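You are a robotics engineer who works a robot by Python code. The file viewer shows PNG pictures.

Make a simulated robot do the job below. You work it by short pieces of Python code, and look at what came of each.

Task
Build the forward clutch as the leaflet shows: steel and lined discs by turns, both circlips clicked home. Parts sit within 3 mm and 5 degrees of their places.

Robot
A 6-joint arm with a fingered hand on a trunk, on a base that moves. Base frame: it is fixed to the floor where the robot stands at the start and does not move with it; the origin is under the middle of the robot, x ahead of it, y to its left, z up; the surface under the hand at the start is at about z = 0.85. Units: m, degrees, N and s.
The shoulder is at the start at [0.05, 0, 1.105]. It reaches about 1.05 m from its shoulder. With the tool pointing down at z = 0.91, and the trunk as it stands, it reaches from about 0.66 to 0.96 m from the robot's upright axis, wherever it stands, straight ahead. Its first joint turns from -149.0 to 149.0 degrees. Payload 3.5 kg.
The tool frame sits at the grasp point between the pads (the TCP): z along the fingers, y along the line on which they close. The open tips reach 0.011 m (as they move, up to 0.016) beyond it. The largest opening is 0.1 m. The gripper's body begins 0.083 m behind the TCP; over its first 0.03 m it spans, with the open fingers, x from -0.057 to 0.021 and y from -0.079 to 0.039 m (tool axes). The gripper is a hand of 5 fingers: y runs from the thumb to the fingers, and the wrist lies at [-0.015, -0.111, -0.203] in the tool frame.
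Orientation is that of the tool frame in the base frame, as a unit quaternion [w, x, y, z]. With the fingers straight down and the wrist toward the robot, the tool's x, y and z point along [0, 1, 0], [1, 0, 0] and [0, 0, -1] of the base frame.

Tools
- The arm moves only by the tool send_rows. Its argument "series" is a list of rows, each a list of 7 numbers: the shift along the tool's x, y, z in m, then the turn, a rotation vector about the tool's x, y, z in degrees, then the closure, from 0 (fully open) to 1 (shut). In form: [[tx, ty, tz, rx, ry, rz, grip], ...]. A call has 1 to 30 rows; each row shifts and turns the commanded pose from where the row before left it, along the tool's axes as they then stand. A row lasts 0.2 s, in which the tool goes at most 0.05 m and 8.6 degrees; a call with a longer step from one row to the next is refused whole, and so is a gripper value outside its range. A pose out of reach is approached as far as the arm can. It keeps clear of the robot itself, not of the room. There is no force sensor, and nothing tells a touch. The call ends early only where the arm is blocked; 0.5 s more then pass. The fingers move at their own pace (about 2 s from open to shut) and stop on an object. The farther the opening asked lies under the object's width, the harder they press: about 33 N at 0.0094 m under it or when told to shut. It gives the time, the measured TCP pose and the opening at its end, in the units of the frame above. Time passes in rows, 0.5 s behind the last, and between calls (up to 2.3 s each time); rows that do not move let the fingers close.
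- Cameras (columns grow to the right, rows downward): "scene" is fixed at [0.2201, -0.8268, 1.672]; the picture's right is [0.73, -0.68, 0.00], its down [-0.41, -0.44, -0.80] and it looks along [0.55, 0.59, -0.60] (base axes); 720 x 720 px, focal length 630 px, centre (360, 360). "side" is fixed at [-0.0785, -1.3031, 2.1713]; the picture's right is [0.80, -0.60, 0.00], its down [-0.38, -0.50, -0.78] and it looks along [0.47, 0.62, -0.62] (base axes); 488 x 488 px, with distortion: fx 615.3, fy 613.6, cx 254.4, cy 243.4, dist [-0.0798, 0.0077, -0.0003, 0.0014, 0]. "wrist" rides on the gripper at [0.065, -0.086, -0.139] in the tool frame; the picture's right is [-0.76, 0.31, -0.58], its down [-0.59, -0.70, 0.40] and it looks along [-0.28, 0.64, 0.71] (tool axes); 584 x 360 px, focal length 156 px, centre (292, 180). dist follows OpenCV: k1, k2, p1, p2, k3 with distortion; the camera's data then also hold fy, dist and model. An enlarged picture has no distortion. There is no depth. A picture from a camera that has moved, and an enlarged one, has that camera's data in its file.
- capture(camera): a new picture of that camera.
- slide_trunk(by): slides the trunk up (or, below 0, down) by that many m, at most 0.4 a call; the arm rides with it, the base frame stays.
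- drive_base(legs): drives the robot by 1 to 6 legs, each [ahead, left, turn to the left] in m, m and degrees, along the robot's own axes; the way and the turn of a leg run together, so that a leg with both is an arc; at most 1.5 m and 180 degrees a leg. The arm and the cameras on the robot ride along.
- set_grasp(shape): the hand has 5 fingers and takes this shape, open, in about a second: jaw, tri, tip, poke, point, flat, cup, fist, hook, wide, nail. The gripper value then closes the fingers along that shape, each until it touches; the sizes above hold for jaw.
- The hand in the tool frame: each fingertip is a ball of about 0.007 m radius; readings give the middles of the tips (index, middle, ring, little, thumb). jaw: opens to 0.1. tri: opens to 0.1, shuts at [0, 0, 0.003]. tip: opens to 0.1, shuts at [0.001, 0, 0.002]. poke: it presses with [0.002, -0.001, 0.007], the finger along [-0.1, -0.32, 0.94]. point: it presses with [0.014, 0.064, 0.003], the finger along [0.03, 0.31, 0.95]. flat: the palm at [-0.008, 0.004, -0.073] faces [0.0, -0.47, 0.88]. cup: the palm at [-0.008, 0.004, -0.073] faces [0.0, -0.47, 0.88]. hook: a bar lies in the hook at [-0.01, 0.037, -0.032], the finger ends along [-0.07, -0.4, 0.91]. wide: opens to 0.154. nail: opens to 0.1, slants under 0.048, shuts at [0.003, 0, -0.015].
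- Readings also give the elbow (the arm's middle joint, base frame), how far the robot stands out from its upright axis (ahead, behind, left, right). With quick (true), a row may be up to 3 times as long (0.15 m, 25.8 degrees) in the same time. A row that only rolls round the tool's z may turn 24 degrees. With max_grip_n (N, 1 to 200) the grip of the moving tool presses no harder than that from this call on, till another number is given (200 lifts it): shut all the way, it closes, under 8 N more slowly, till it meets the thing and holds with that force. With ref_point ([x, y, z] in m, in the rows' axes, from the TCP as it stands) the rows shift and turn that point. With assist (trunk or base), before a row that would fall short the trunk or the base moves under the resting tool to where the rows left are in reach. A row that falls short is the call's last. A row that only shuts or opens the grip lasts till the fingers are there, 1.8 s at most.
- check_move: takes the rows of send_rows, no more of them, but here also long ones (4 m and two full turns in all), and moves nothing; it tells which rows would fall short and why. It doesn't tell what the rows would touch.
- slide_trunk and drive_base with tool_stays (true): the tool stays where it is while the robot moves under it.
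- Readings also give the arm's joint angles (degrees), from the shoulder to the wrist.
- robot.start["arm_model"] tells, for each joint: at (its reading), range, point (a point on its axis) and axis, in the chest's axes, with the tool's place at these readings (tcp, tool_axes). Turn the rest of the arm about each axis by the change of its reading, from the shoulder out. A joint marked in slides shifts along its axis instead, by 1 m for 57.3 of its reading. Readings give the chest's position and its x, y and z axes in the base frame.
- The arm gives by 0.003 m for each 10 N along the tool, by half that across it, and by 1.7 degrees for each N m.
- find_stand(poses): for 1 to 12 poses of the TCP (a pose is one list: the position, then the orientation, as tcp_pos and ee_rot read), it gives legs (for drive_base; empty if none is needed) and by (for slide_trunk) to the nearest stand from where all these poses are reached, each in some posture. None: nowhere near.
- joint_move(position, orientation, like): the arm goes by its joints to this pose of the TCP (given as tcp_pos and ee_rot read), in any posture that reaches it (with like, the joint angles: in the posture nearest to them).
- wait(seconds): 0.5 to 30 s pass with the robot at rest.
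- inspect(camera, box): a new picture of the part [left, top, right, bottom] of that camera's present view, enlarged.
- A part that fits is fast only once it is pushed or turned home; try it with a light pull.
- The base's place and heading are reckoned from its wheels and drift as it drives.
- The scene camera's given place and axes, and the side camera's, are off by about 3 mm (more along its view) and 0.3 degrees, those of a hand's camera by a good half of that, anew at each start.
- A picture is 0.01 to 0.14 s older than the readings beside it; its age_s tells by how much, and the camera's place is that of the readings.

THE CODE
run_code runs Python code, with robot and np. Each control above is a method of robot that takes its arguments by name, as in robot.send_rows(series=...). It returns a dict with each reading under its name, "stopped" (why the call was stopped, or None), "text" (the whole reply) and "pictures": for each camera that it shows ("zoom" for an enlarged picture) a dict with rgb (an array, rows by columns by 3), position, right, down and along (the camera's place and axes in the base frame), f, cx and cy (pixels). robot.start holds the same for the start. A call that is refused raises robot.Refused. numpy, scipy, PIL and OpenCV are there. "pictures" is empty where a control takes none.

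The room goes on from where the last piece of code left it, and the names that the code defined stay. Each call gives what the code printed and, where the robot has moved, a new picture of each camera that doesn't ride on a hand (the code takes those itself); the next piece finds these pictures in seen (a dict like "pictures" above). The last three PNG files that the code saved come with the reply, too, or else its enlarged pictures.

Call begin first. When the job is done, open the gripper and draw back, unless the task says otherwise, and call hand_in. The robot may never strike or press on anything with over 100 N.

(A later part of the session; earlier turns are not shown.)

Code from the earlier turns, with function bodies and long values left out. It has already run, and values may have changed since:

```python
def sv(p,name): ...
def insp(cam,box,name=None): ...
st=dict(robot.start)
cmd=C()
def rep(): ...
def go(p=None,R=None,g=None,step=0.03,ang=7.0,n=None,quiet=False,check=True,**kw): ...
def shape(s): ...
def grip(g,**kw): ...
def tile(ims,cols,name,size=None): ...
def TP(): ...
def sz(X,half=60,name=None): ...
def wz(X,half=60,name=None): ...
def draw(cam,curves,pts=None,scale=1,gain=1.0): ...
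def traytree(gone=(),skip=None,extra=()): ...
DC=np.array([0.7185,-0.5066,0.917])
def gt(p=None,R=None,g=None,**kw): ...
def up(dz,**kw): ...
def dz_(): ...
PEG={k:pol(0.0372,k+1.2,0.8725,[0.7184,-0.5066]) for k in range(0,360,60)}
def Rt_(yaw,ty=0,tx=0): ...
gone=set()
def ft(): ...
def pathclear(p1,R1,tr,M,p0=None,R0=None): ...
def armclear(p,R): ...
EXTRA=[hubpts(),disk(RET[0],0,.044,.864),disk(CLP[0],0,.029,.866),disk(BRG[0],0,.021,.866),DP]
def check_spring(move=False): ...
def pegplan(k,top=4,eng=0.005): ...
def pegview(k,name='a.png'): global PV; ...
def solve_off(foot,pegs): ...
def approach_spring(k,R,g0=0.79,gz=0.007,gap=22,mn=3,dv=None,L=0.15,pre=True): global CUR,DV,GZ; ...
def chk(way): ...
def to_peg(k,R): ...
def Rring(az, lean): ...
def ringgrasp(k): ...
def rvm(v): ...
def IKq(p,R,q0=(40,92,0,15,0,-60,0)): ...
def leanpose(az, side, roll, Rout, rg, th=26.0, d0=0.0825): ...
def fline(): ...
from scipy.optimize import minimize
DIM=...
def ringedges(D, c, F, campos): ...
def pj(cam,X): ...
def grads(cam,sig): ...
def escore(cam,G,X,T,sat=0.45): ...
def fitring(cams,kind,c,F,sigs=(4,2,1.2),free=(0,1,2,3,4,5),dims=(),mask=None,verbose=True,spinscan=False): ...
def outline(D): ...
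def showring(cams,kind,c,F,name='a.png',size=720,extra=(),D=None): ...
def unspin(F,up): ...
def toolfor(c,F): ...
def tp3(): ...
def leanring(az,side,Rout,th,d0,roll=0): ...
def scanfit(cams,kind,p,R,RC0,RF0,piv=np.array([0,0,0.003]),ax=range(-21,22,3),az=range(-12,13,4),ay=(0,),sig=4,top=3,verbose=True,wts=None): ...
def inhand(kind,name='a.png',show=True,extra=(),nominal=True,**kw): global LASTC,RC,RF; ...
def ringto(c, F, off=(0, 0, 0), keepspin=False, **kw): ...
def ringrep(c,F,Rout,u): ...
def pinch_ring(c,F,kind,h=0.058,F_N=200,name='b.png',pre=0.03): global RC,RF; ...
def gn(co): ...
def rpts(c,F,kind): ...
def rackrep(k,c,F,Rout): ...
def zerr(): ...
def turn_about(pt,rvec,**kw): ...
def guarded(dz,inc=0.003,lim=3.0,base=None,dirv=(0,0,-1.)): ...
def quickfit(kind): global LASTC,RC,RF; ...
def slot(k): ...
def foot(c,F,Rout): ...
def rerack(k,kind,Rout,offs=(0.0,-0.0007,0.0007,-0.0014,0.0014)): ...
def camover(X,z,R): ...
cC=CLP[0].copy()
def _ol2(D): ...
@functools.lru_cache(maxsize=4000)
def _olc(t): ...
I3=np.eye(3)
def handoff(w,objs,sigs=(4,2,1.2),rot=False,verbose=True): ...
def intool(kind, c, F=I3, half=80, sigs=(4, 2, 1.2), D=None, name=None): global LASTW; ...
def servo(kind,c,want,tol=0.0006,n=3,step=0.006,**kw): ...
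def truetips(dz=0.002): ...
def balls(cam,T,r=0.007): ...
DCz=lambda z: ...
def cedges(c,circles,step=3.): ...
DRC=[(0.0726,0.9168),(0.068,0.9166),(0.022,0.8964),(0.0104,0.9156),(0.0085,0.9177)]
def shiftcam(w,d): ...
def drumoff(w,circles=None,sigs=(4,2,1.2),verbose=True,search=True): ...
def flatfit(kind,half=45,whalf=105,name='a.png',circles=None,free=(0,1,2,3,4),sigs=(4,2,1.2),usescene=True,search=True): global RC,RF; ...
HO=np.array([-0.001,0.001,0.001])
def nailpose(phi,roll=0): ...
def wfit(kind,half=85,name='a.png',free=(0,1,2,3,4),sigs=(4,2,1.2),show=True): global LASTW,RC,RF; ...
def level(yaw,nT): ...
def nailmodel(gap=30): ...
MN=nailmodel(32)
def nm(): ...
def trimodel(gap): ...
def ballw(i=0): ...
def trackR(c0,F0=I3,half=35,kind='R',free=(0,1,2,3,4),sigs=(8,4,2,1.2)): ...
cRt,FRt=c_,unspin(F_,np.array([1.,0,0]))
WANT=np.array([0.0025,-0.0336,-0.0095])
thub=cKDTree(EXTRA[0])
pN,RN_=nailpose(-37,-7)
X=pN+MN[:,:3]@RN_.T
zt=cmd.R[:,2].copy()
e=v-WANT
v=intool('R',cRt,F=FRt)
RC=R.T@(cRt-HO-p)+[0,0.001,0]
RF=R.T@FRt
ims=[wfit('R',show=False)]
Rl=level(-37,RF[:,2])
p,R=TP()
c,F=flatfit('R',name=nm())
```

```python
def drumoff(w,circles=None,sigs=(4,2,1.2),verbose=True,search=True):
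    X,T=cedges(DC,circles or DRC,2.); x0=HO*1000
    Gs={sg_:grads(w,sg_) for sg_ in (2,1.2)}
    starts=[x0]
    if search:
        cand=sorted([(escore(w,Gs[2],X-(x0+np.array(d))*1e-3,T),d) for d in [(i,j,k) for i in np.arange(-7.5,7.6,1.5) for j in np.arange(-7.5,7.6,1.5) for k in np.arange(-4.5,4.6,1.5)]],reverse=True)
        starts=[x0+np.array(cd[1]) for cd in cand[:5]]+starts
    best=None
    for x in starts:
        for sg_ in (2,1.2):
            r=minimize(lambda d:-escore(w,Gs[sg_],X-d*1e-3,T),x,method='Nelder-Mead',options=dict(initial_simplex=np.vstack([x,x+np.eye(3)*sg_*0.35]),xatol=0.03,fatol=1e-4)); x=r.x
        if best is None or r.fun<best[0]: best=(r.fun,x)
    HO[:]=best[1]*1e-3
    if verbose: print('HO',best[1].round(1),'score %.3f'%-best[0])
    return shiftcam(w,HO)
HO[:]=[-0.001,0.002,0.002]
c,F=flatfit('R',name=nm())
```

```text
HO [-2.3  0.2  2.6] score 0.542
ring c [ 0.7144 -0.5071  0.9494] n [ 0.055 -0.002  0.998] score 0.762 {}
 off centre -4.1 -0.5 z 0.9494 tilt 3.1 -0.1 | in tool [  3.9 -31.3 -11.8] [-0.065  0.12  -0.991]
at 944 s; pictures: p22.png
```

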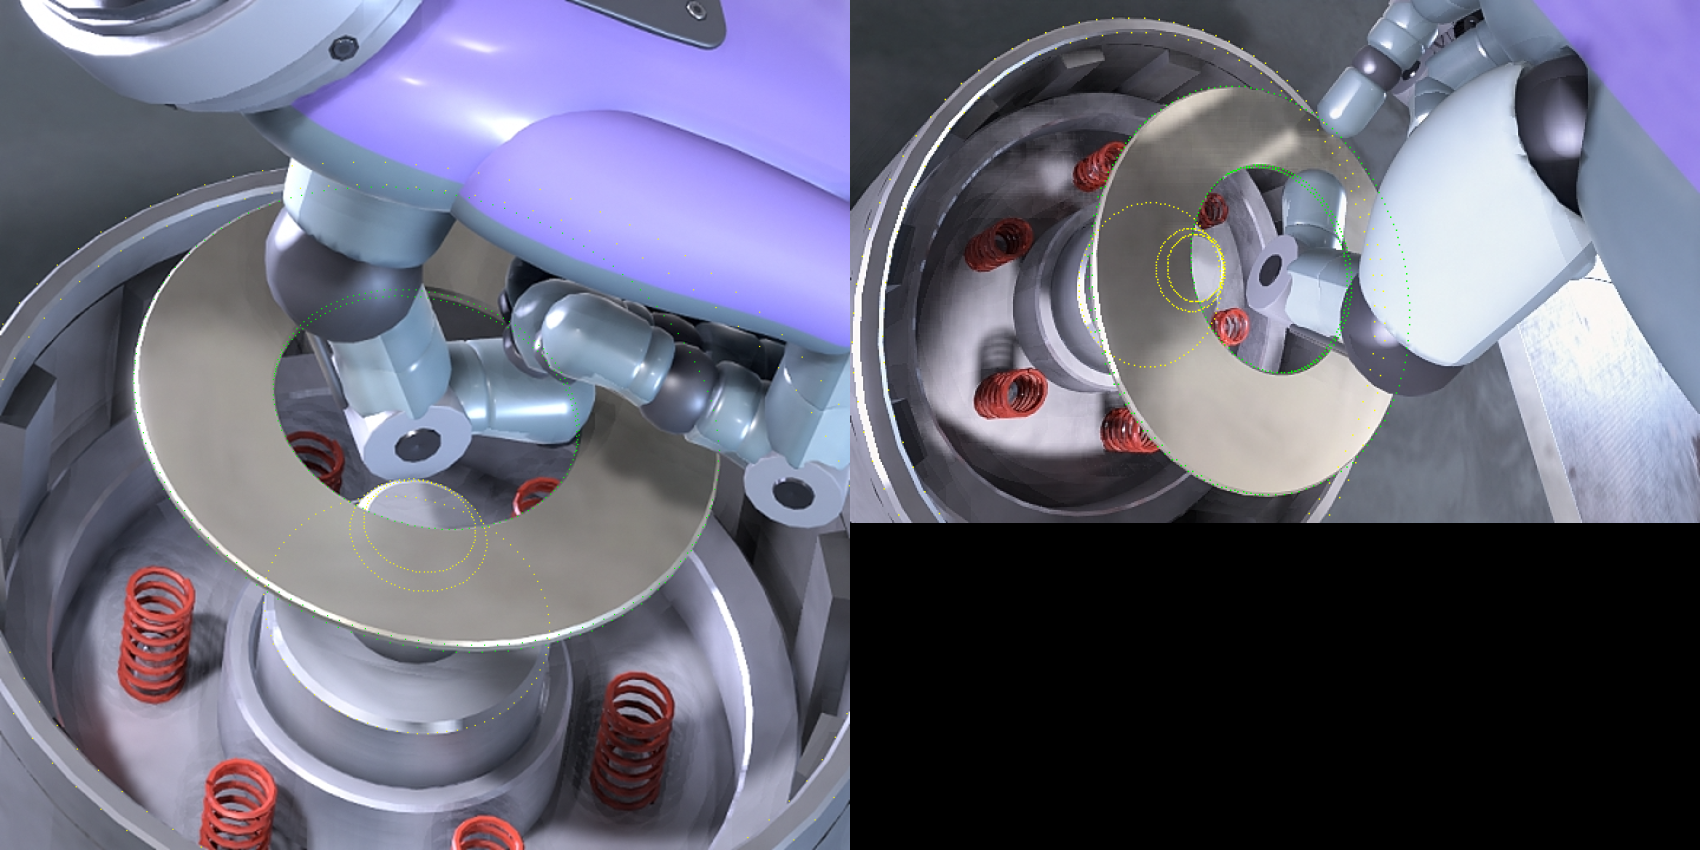

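```python
Rl=level(-59,RF[:,2])
gt(DCz(0.930)-Rl@RC-HO,Rl,step=0.008,ang=5,quiet=True)
c,F=flatfit('R',name=nm())
go(cmd.p+np.r_[DC[:2]-c[:2],0.9255-c[2]],step=0.003,quiet=True)
c,F=flatfit('R',name=nm(),search=False); print(zerr(),truetips()[[0,2]].round(4))
```

```text
HO [-1.5  0.8  3.1] score 0.573
ring c [ 0.7161 -0.5061  0.9335] n [-0.002  0.018  1.   ] score 0.724 {}
 off centre -2.4 0.5 z 0.9335 tilt -0.1 1.0 | in tool [  3.5 -31.4 -11. ] [-0.063  0.11  -0.992]
HO [-2.1  0.7  3.9] score 0.573
ring c [ 0.7182 -0.5067  0.9257] n [-0.001  0.018  1.   ] score 0.736 {}
 off centre -0.3 -0.1 z 0.9257 tilt -0.1 1.1 | in tool [  3.7 -31.4 -11.3] [-0.063  0.111 -0.992]
8.85153465820565 [[ 0.7402 -0.5454  0.9323]
 [ 0.7266 -0.5208  0.9295]]
at 946 s; pictures: scene, side, p23.png, p24.png
```

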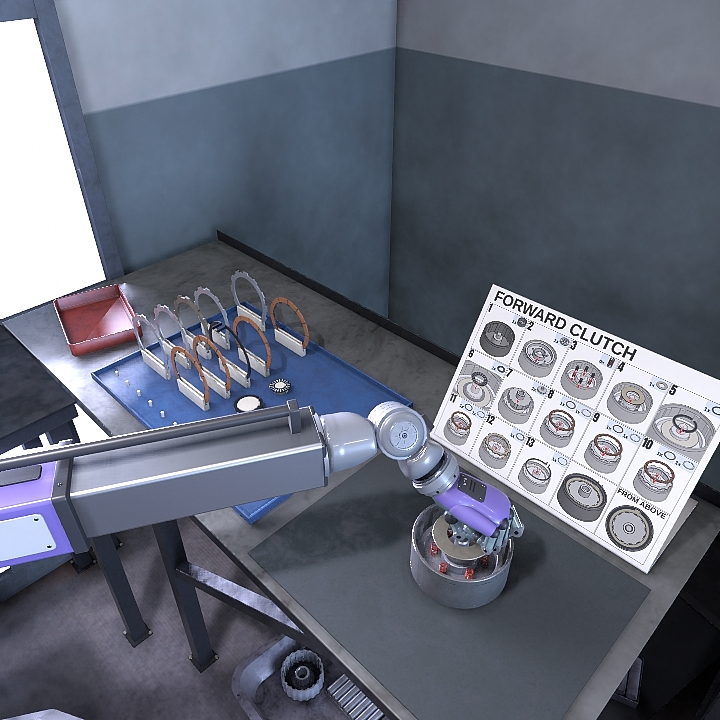

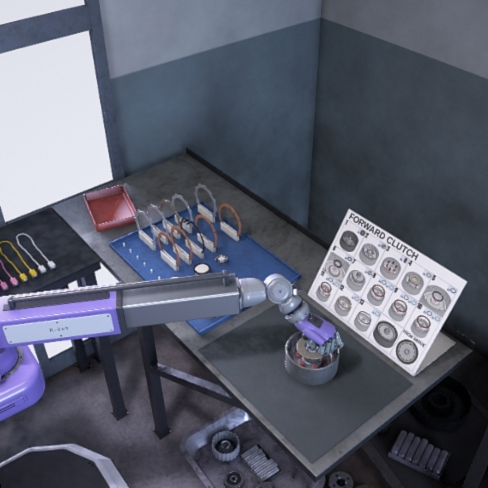

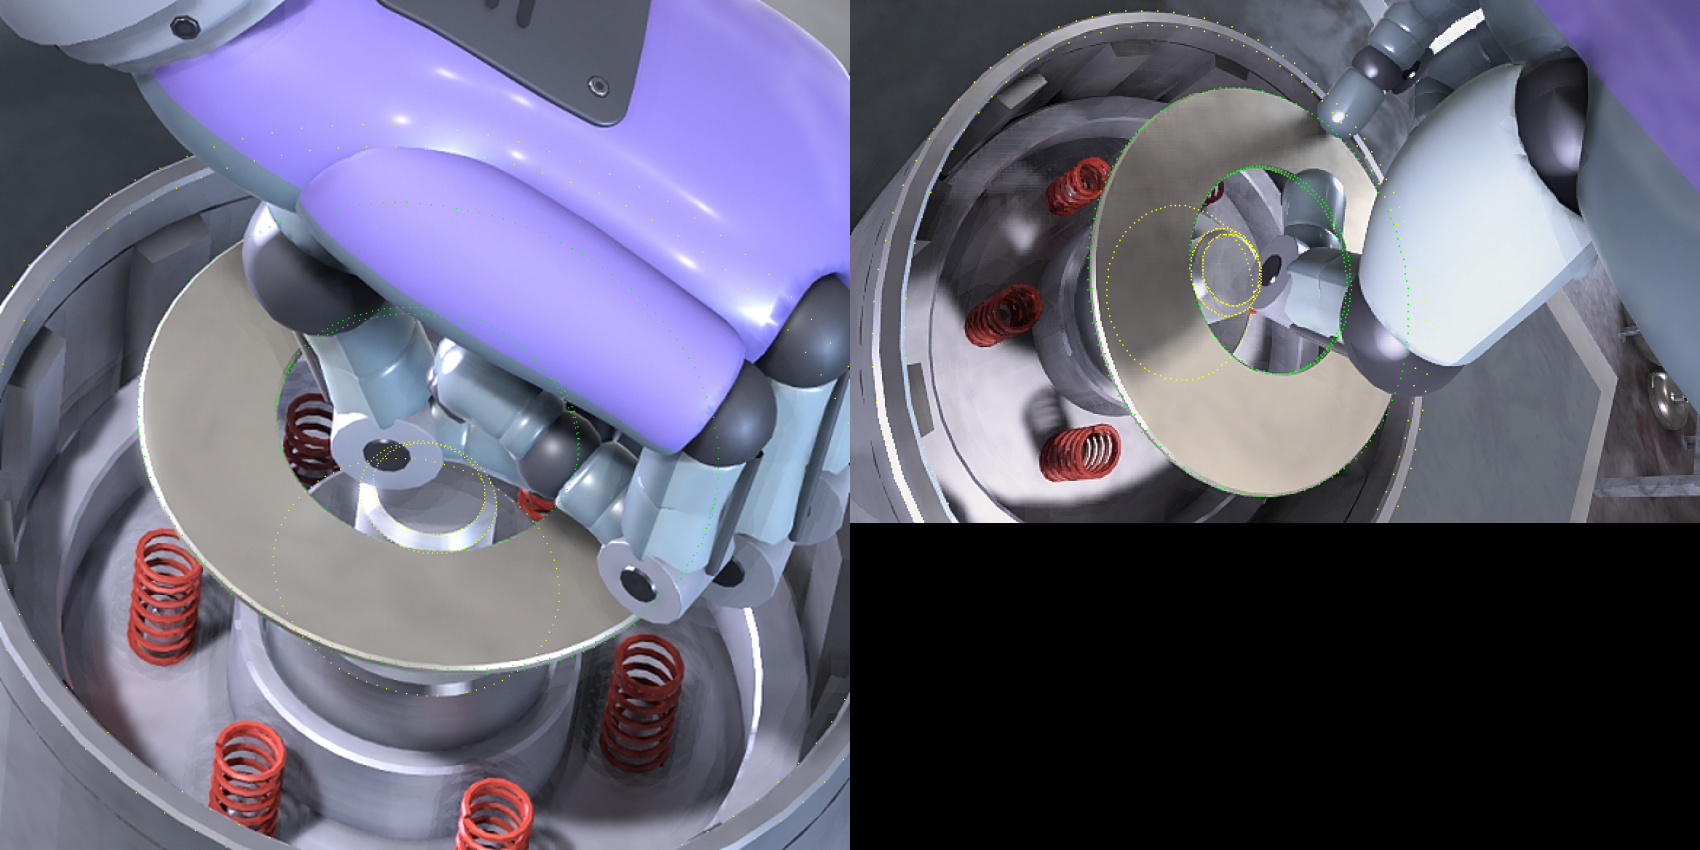

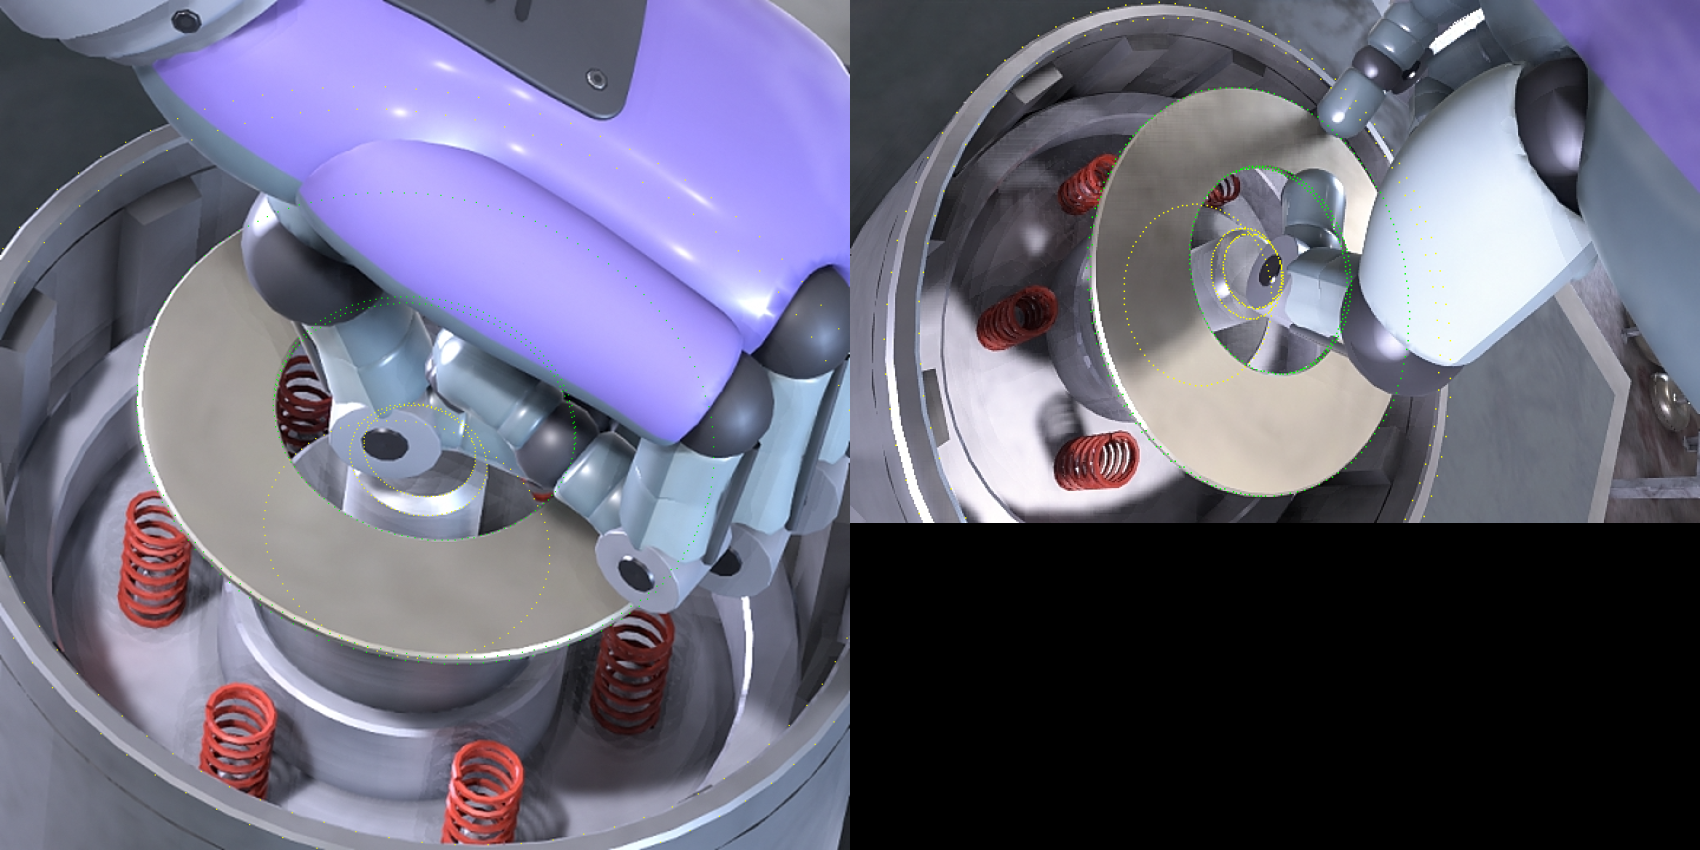

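```python
up(-0.001,quiet=True)
grip(0.78); print(st['finger_gap'],ft())
s=sz(DCz(0.9),55); w=wz(DCz(0.9)-HO,110)
tile([s,w],2,nm(),size=850)
```

```text
0.0224 [[2.8, 18.5, -14.1], [2.4, -18.7, -14.6]]
at 948 s; pictures: scene, side, p25.png
```

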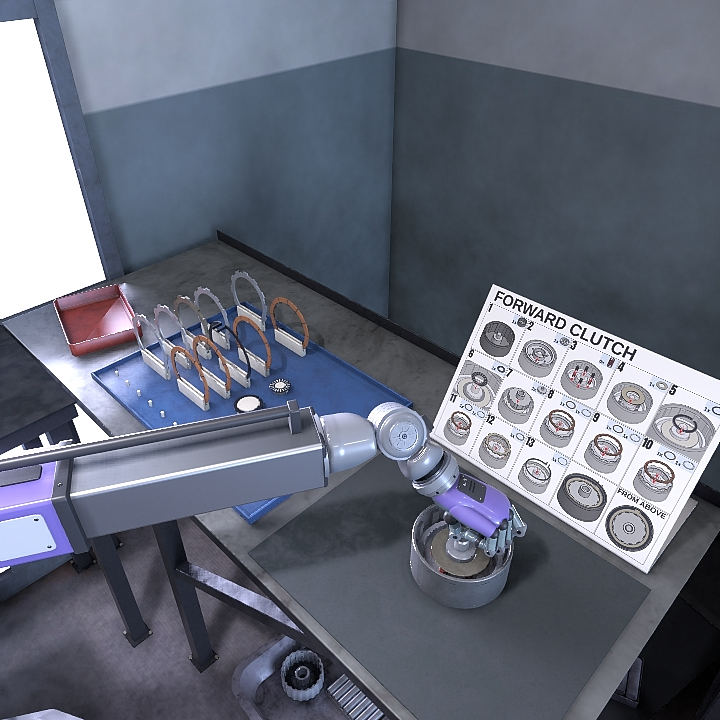

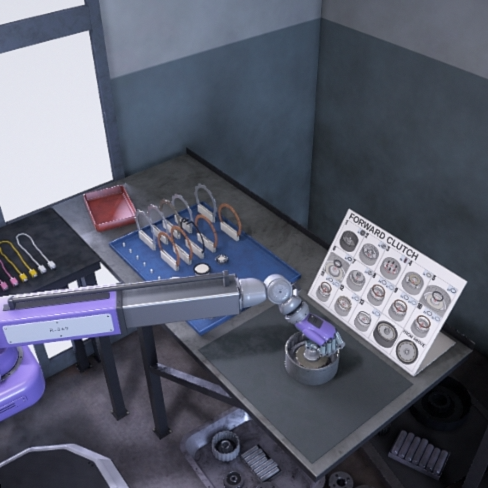

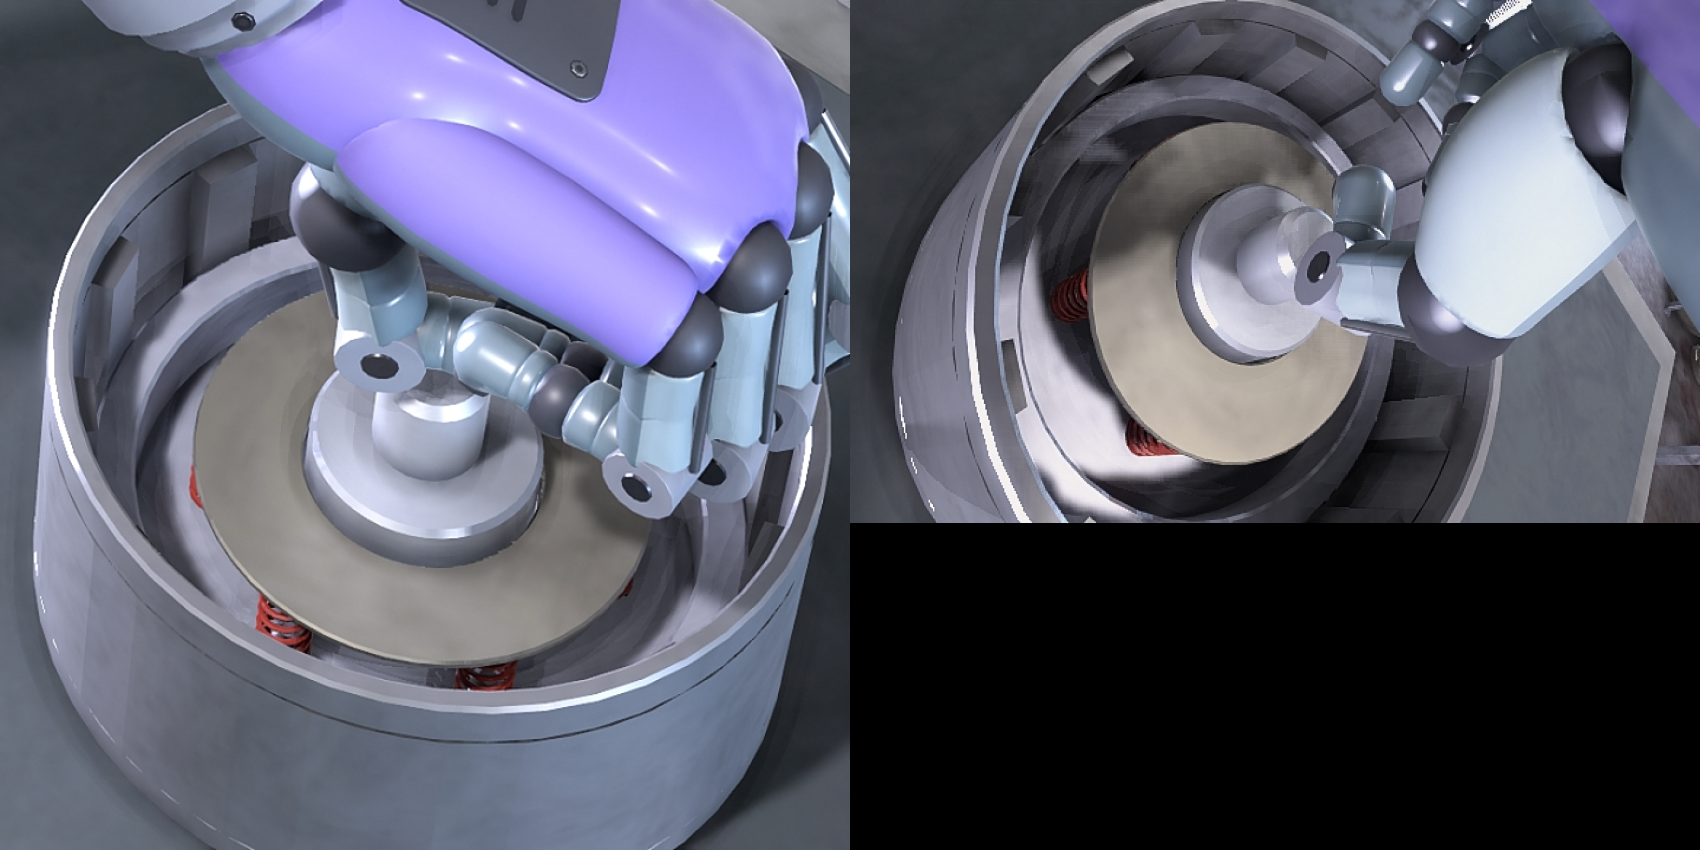

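```python
up(0.03,step=0.015,quiet=True)
w=drumoff(wz(DCz(0.9)-HO,110))
gt([0.66,-0.30,1.0],Rt_(-40),step=0.04,quiet=True)
s=dz_()
c,F,_=fitring([s,w],'R',DCz(0.888),I3,free=(0,1,2,3,4)); print((c-DCz(0))*1000)
showring([s,w],'R',c,F,name=nm(),size=800)
a=insp('scene',[640,385,720,465]); b=insp('scene',[450,350,560,460])
tile([a,b],2,nm())
```

```text
HO [-2.1 -0.1  2.7] score 0.784
ring c [ 0.7184 -0.5065  0.8876] n [ 0.003 -0.006  1.   ] score 0.742 {}
[ -0.052    0.1031 887.6381]
at 951 s; pictures: scene, side, p26.png, p27.png
```

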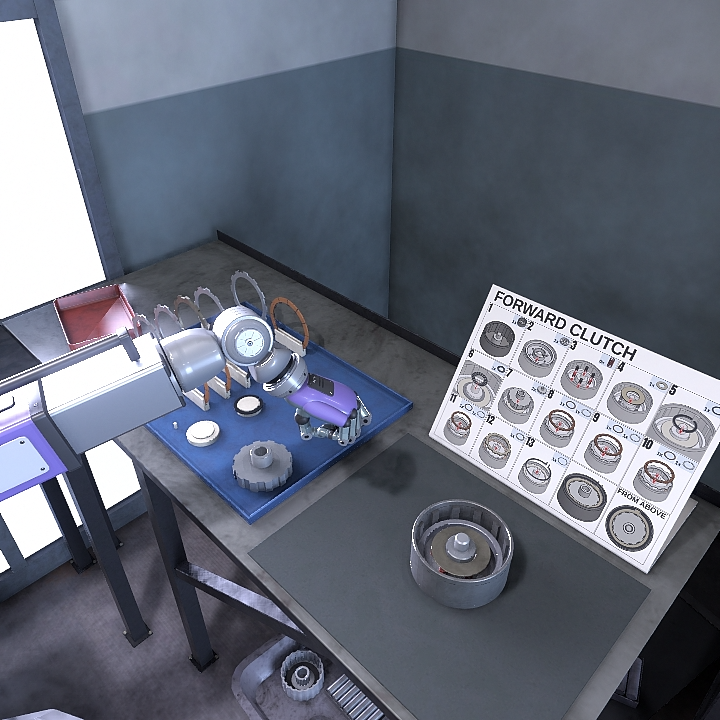

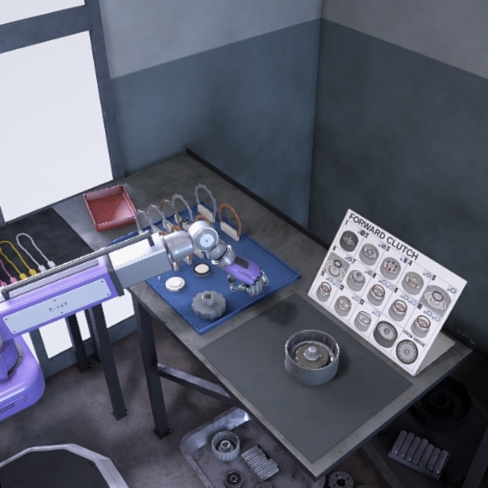

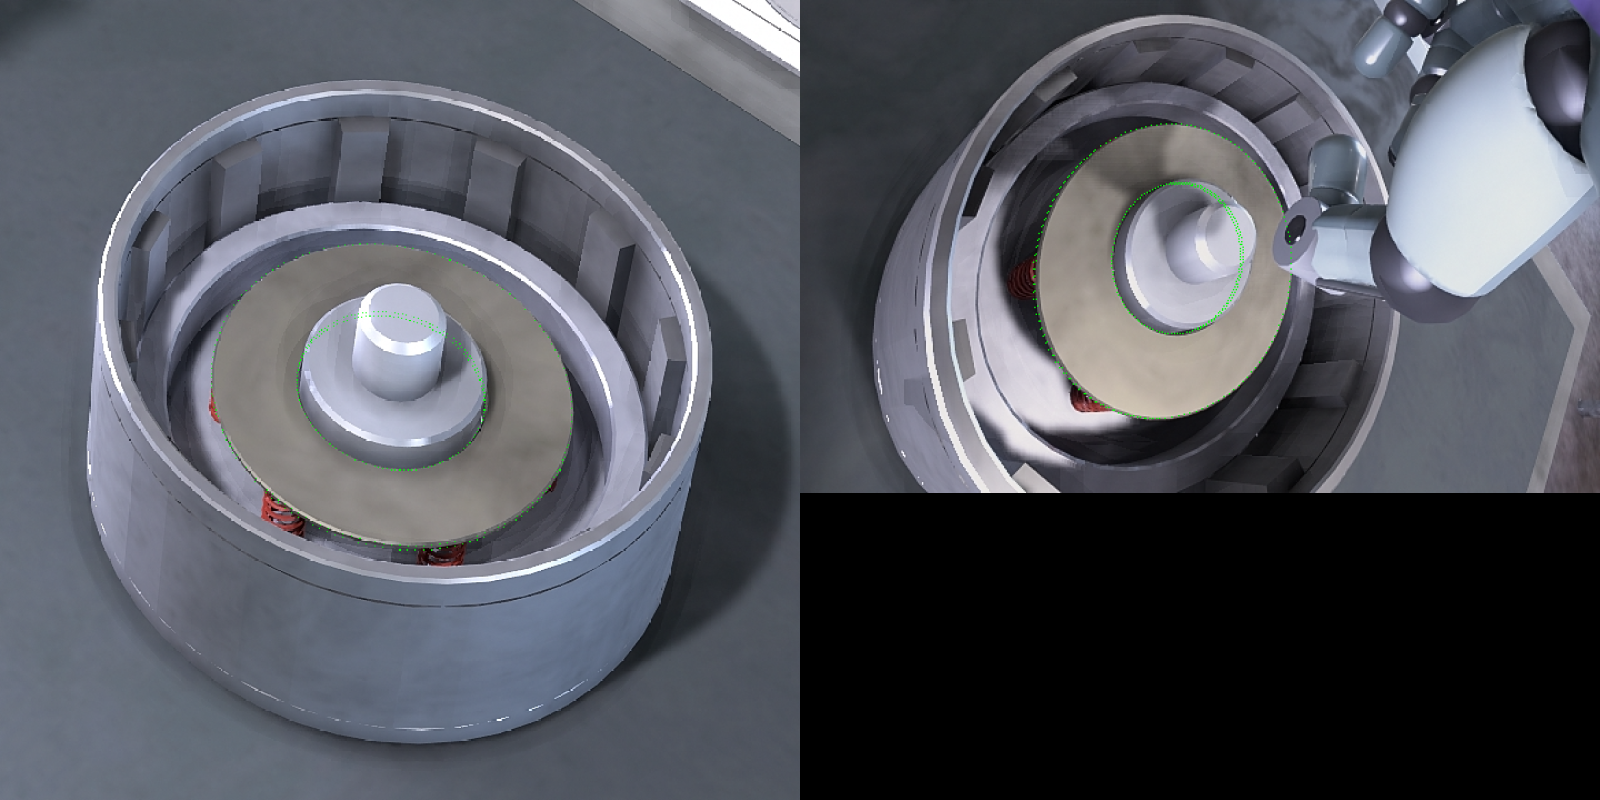

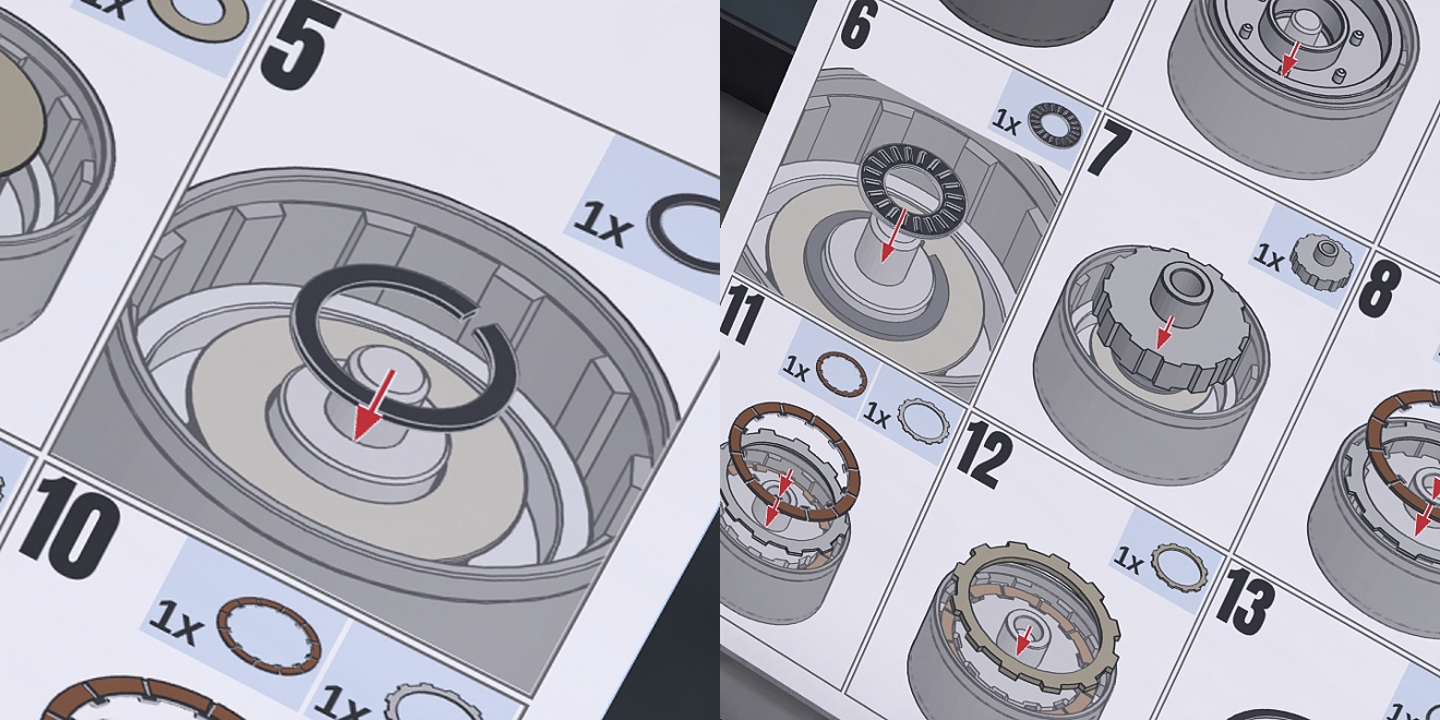

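```python
s=sz(cC,20)
c_,F_,D_=fitring([s],'C',cC,I3,free=(0,1),dims=('Ri','Ro','t'))
showring([s],'C',c_,F_,name=nm(),D=D_)
EXTRA[1]=np.vstack([EXTRA[1]]); tr=traytree(gone,None,[EXTRA[i] for i in (0,1,3,4)])
MT=trimodel(66)
for yaw in (-20,-35,-50,-60,-70,-80,-90):
    Rp=Rt_(yaw,-2,0); p2=np.array([cC[0],cC[1],0.8595])-Rp@np.array([0,0,0.005])
    X=p2+MT[:,:3]@Rp.T; d=tr.query(X)[0]-MT[:,3]; i=d.argmin()
    print(yaw,'min %.1f'%(d[i]*1000),(MT[i]*1000).round(0),IKq(p2,Rp),round(armclear(p2,Rp)))
```

```text
ring c [0.6953 0.0061 0.8614] n [0. 0. 1.] score 0.791 {'Ri': np.float64(22.48), 'Ro': np.float64(28.6), 't': np.float64(2.31)}
-20 min 7.1 [  65.  -86. -139.   18.] [-11.3  86.5   0.    7.1 -23.7 -56.7  38.3] 56
-35 min 7.7 [ -2. -38. -68.  12.] [-13.5  86.6   0.    8.1 -31.3 -64.8  55.8] 44
-50 min -2.0 [ -2. -38. -68.  12.] [-15.1  86.7   0.    9.4 -35.5 -74.1  70.5] 37
-60 min -8.6 [ -2. -38. -68.  12.] [-15.8  86.8   0.   10.4 -36.8 -80.4  79.2] 36
-70 min -10.5 [ -2. -38. -68.  12.] [-16.2  86.9   0.   11.5 -37.2 -86.7  87.5] 37
-80 min -6.2 [  0. -47. -16.   9.] [-16.2  87.    0.   12.6 -36.7 -92.8  95.5] 33
-90 min -5.0 [ -22.  -48. -113.   22.] [-16.   87.    0.   13.7 -35.4 -98.7 103.4] 28
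at 951 s; pictures: p28.png
```

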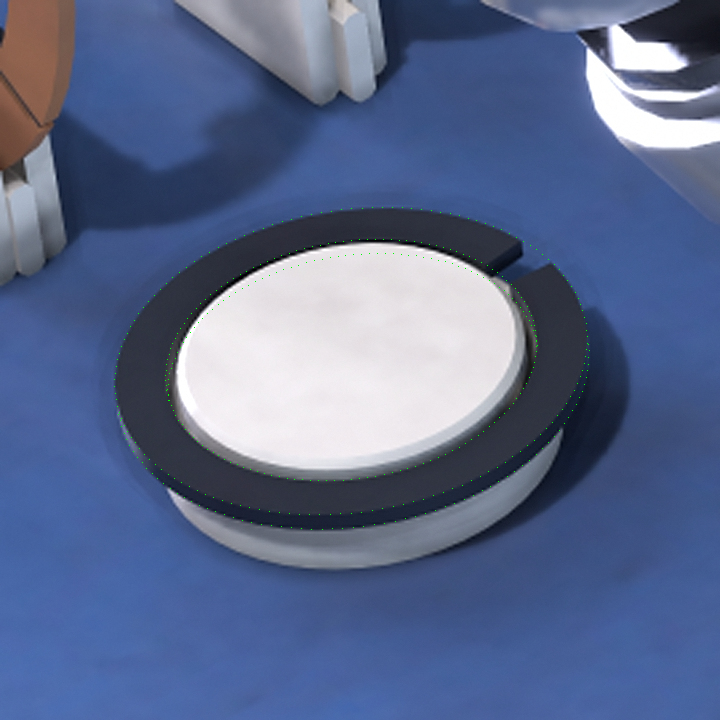

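```python
cC=c_; DIM['C']=dict(Ri=0.0225,Ro=0.0286,t=0.0024)
shape('tri'); grip(0.33,max_grip_n=15)
Rp=Rt_(-29,-2,0); WANT=np.array([-0.0005,-0.0005,0.0025]); p2=cC-Rp@WANT
print(pathclear(p2+[0,0,0.1],Rp,tr,MT),pathclear(p2+[0,0,0.004],Rp,tr,MT,p2+[0,0,0.1],Rp))
HO[:]=[0,0.003,0.002]
gt(p2+[0,0,0.11]-HO,Rp,step=0.04,quiet=True); gt(p2+[0,0,0.03]-HO,step=0.025)
v=intool('C',cC,half=60)
T=truetips(); s=sz(cC,35)
tile([draw(s,[balls(s,T)]),draw(LASTW,[ringedges(DIM['C'],cC,I3,np.array(LASTW['position']))[0],balls(LASTW,T)],scale=1.4)],2,nm())
```

```text
23.872397417397316 2.6412927605523606
t 957.0 tcp [0.7013 0.0028 0.8939] err mm [ 5.4 -1.3  3.4] rot err [-0.91  0.11 -1.35] gap 0.0677 q [-12.7, 89.4, 0.0, 8.0, -29.1, -64.8, 48.7] trunk [-0.6, 0.11] stop None
in tool [-2.9 -4.4 31. ] HO [ 2.5  4.2 -0. ]
at 957 s; pictures: scene, side, p29.png
```

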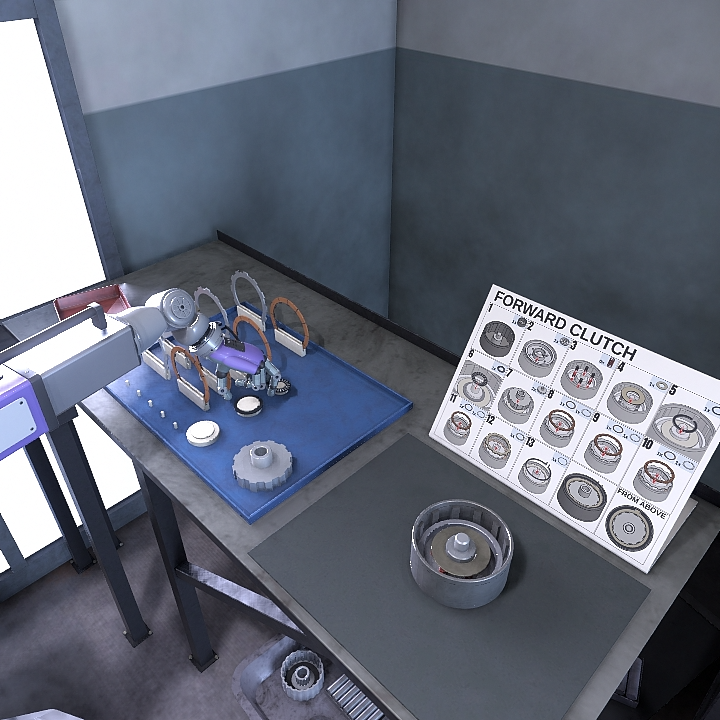

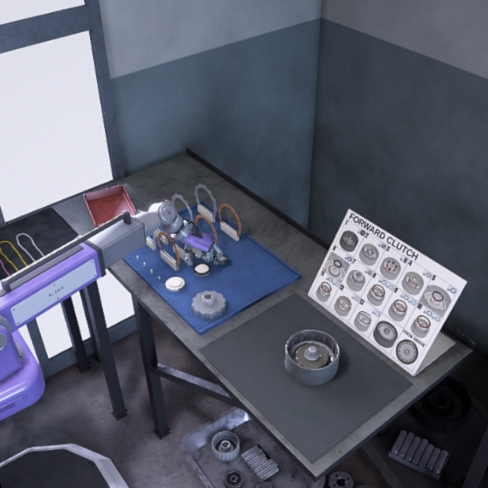

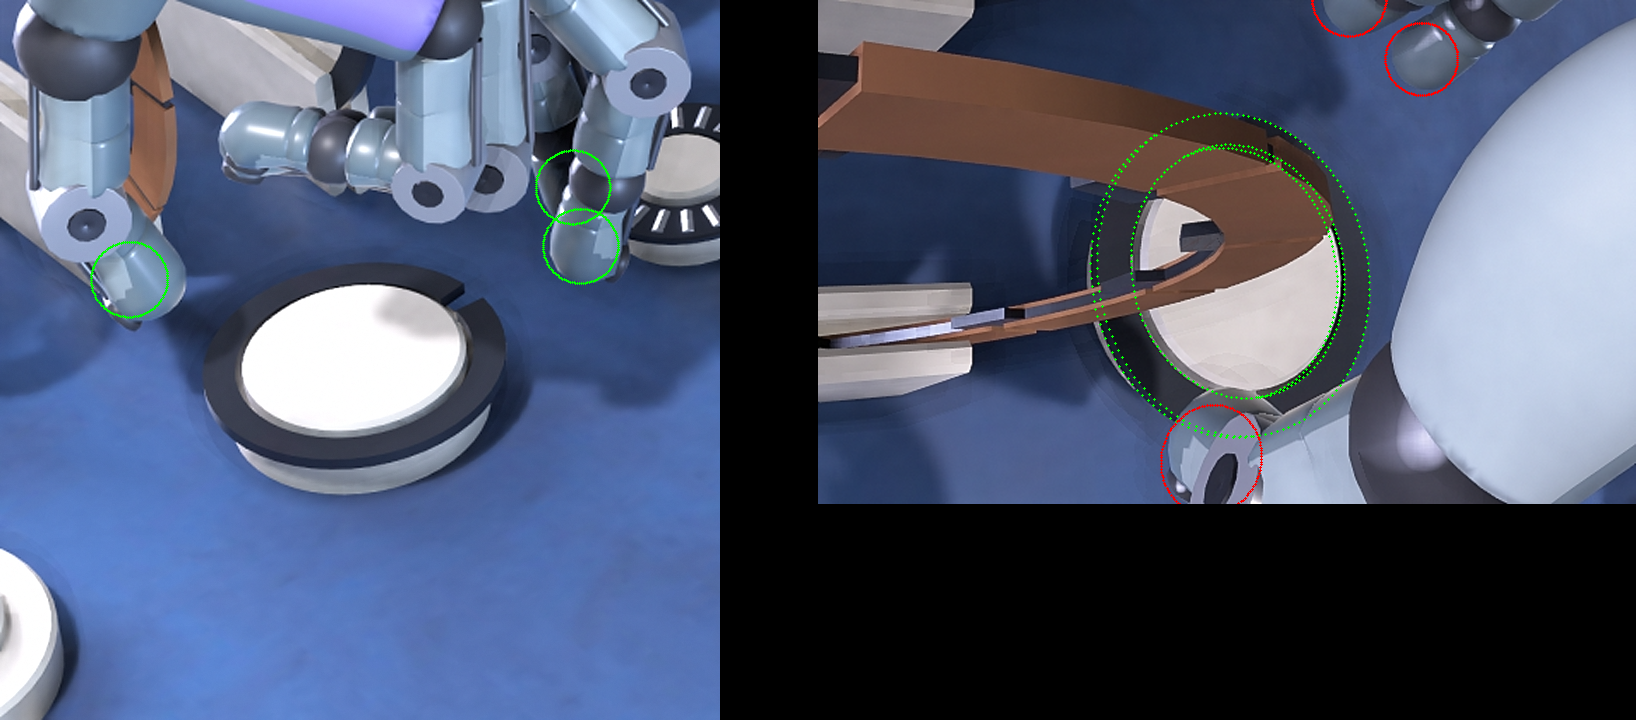

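```python
res=[]
for yaw in range(-44,-8,3):
  for ty in (-3,0,3):
    for tx in (0,2):
        R_=Rt_(yaw,ty,tx); p2=cC-R_@WANT; M_=MT[MT[:,2]<-0.01]
        X=p2+M_[:,:3]@R_.T; d=tr.query(X)[0]-M_[:,3]; res.append((round(d.min()*1000,1),yaw,ty,tx,(M_[d.argmin()]*1000).round(0).tolist()))
res.sort(reverse=True)
for r in res[:14]: print(r)
```

```text
(np.float64(12.4), -23, 3, 2, [9.0, 42.0, -12.0, 7.0])
(np.float64(12.1), -17, 3, 0, [65.0, -86.0, -139.0, 18.0])
(np.float64(12.1), -35, 3, 2, [-1.0, -41.0, -63.0, 12.0])
(np.float64(12.0), -26, 3, 2, [0.0, -48.0, -49.0, 11.0])
(np.float64(12.0), -29, 0, 2, [0.0, -48.0, -49.0, 11.0])
(np.float64(11.9), -32, 3, 2, [0.0, -48.0, -49.0, 11.0])
(np.float64(11.8), -14, 3, 0, [9.0, 42.0, -12.0, 7.0])
(np.float64(11.8), -23, 0, 2, [9.0, 42.0, -12.0, 7.0])
(np.float64(11.8), -26, 0, 2, [0.0, -48.0, -49.0, 11.0])
(np.float64(11.8), -29, 3, 2, [0.0, -48.0, -49.0, 11.0])
(np.float64(11.7), -11, 3, 0, [9.0, 42.0, -12.0, 7.0])
(np.float64(11.7), -20, 3, 0, [65.0, -86.0, -139.0, 18.0])
(np.float64(11.6), -20, 3, 2, [9.0, 42.0, -12.0, 7.0])
(np.float64(11.2), -23, -3, 2, [9.0, 42.0, -12.0, 7.0])
at 957 s; pictures: none, as the robot has not moved
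```

```python
Rp=Rt_(-29,0,1.5); HO[:]=[0.0025,0.004,0.001]
p,R=TP(); v=R.T@(cC-p-HO)
go(cmd.p+cC-Rp@WANT+[0,0,0.014]-(p+HO),Rp,step=0.008,quiet=True)
v=intool('C',cC,half=60); e=v-WANT
go(cmd.p+cmd.R@np.array([e[0],e[1],0])*0.8,quiet=True); print(zerr())
guarded(max(e[2]-0.003,0.002),inc=0.003,lim=3.5)
v=intool('C',cC,half=60)
T=truetips(); print(T.round(4),zerr()); s=sz(cC,30)
tile([draw(s,[balls(s,T)]),draw(LASTW,[ringedges(DIM['C'],cC,I3,np.array(LASTW['position']))[0],balls(LASTW,T)],scale=1.4)],2,nm())
```

```text
in tool [-0.8  0.6 16. ] HO [2.7 4.4 0.3]
4.762701719451479
free [np.float64(-2.5), np.float64(-1.7), np.float64(-1.9), np.float64(-1.7)]
in tool [ 0.5 -0.9  3.6] HO [ 3.2  3.7 -1.2]
[[ 0.7357 -0.0072  0.8577]
 [ 0.7258 -0.0233  0.8578]
 [ 0.658   0.0263  0.8607]] 3.045025980391025
at 961 s; pictures: scene, side, p30.png
```

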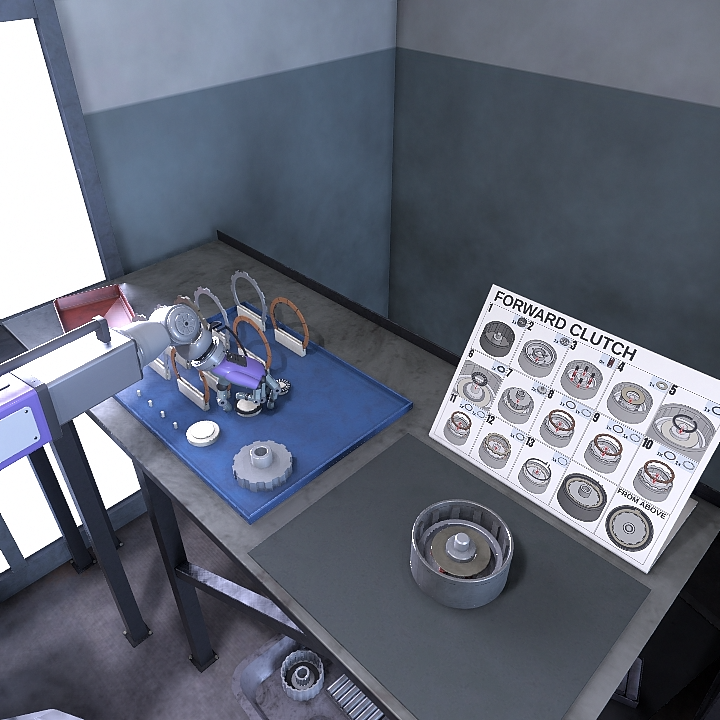

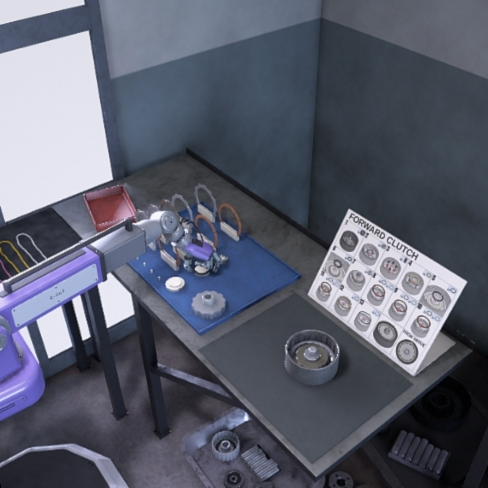

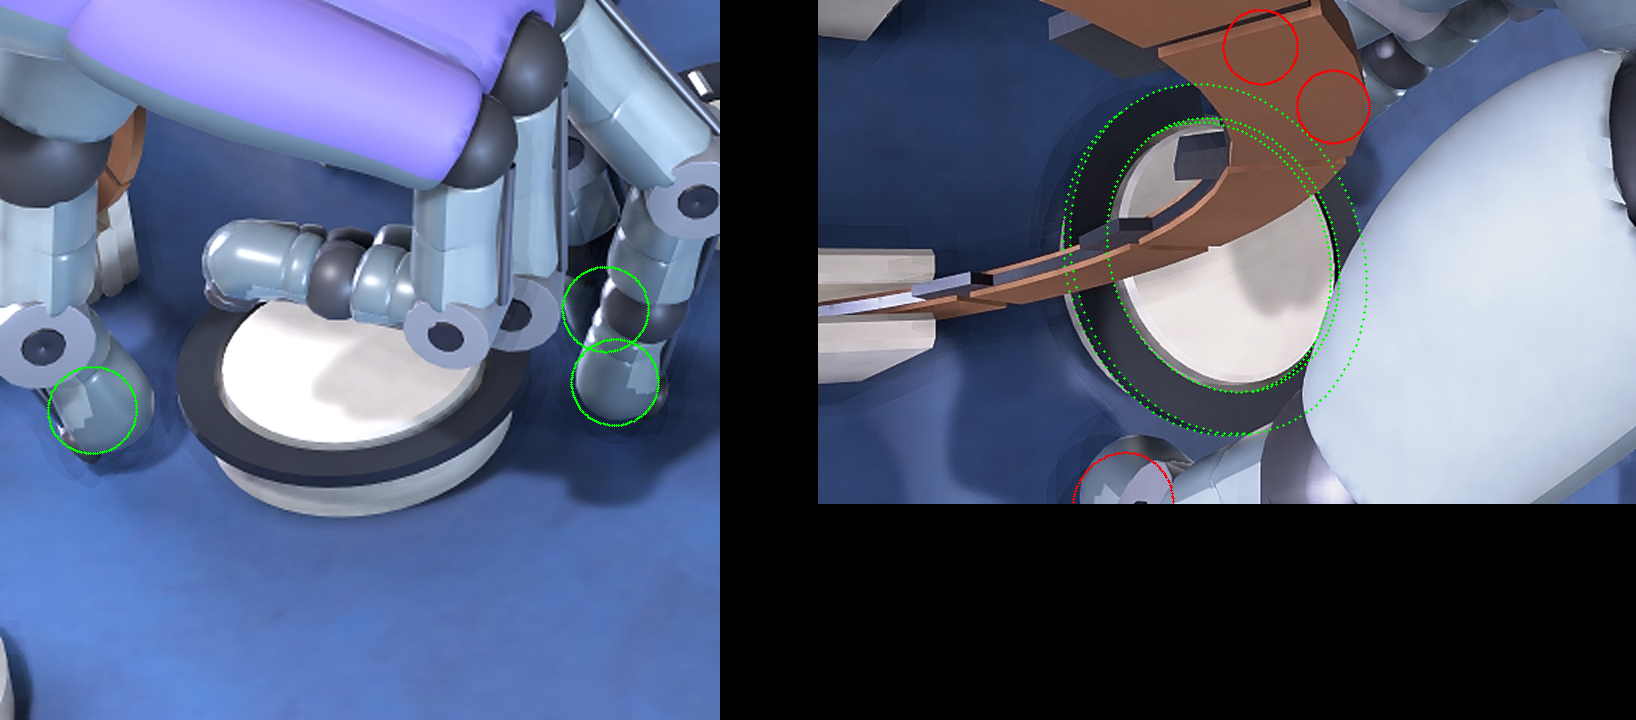

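```python
go(cmd.p+cmd.R@np.array([0,-0.001,0.0012]),quiet=True); print(zerr(),tp3())
grip(1.0,max_grip_n=5); print(st['finger_gap'],tp3())
s1=sz(cC,30)
grip(1.0); print(st['finger_gap'],tp3())
s2=sz(cC,30); w=wz(cC-HO,60)
tile([s1,s2,w],3,nm(),size=600)
```

```text
3.7184378220537218 [[8.8, 40.9, 4.2], [-10.0, 40.2, 4.2], [-0.4, -43.2, 3.3]]
0.0504 [[8.2, 30.4, 4.4], [-8.6, 29.6, 3.9], [-0.1, -35.5, 3.5]]
0.049 [[8.2, 30.4, 4.4], [-8.6, 29.6, 3.9], [-0.1, -35.5, 3.5]]
at 964 s; pictures: scene, side, p31.png
```

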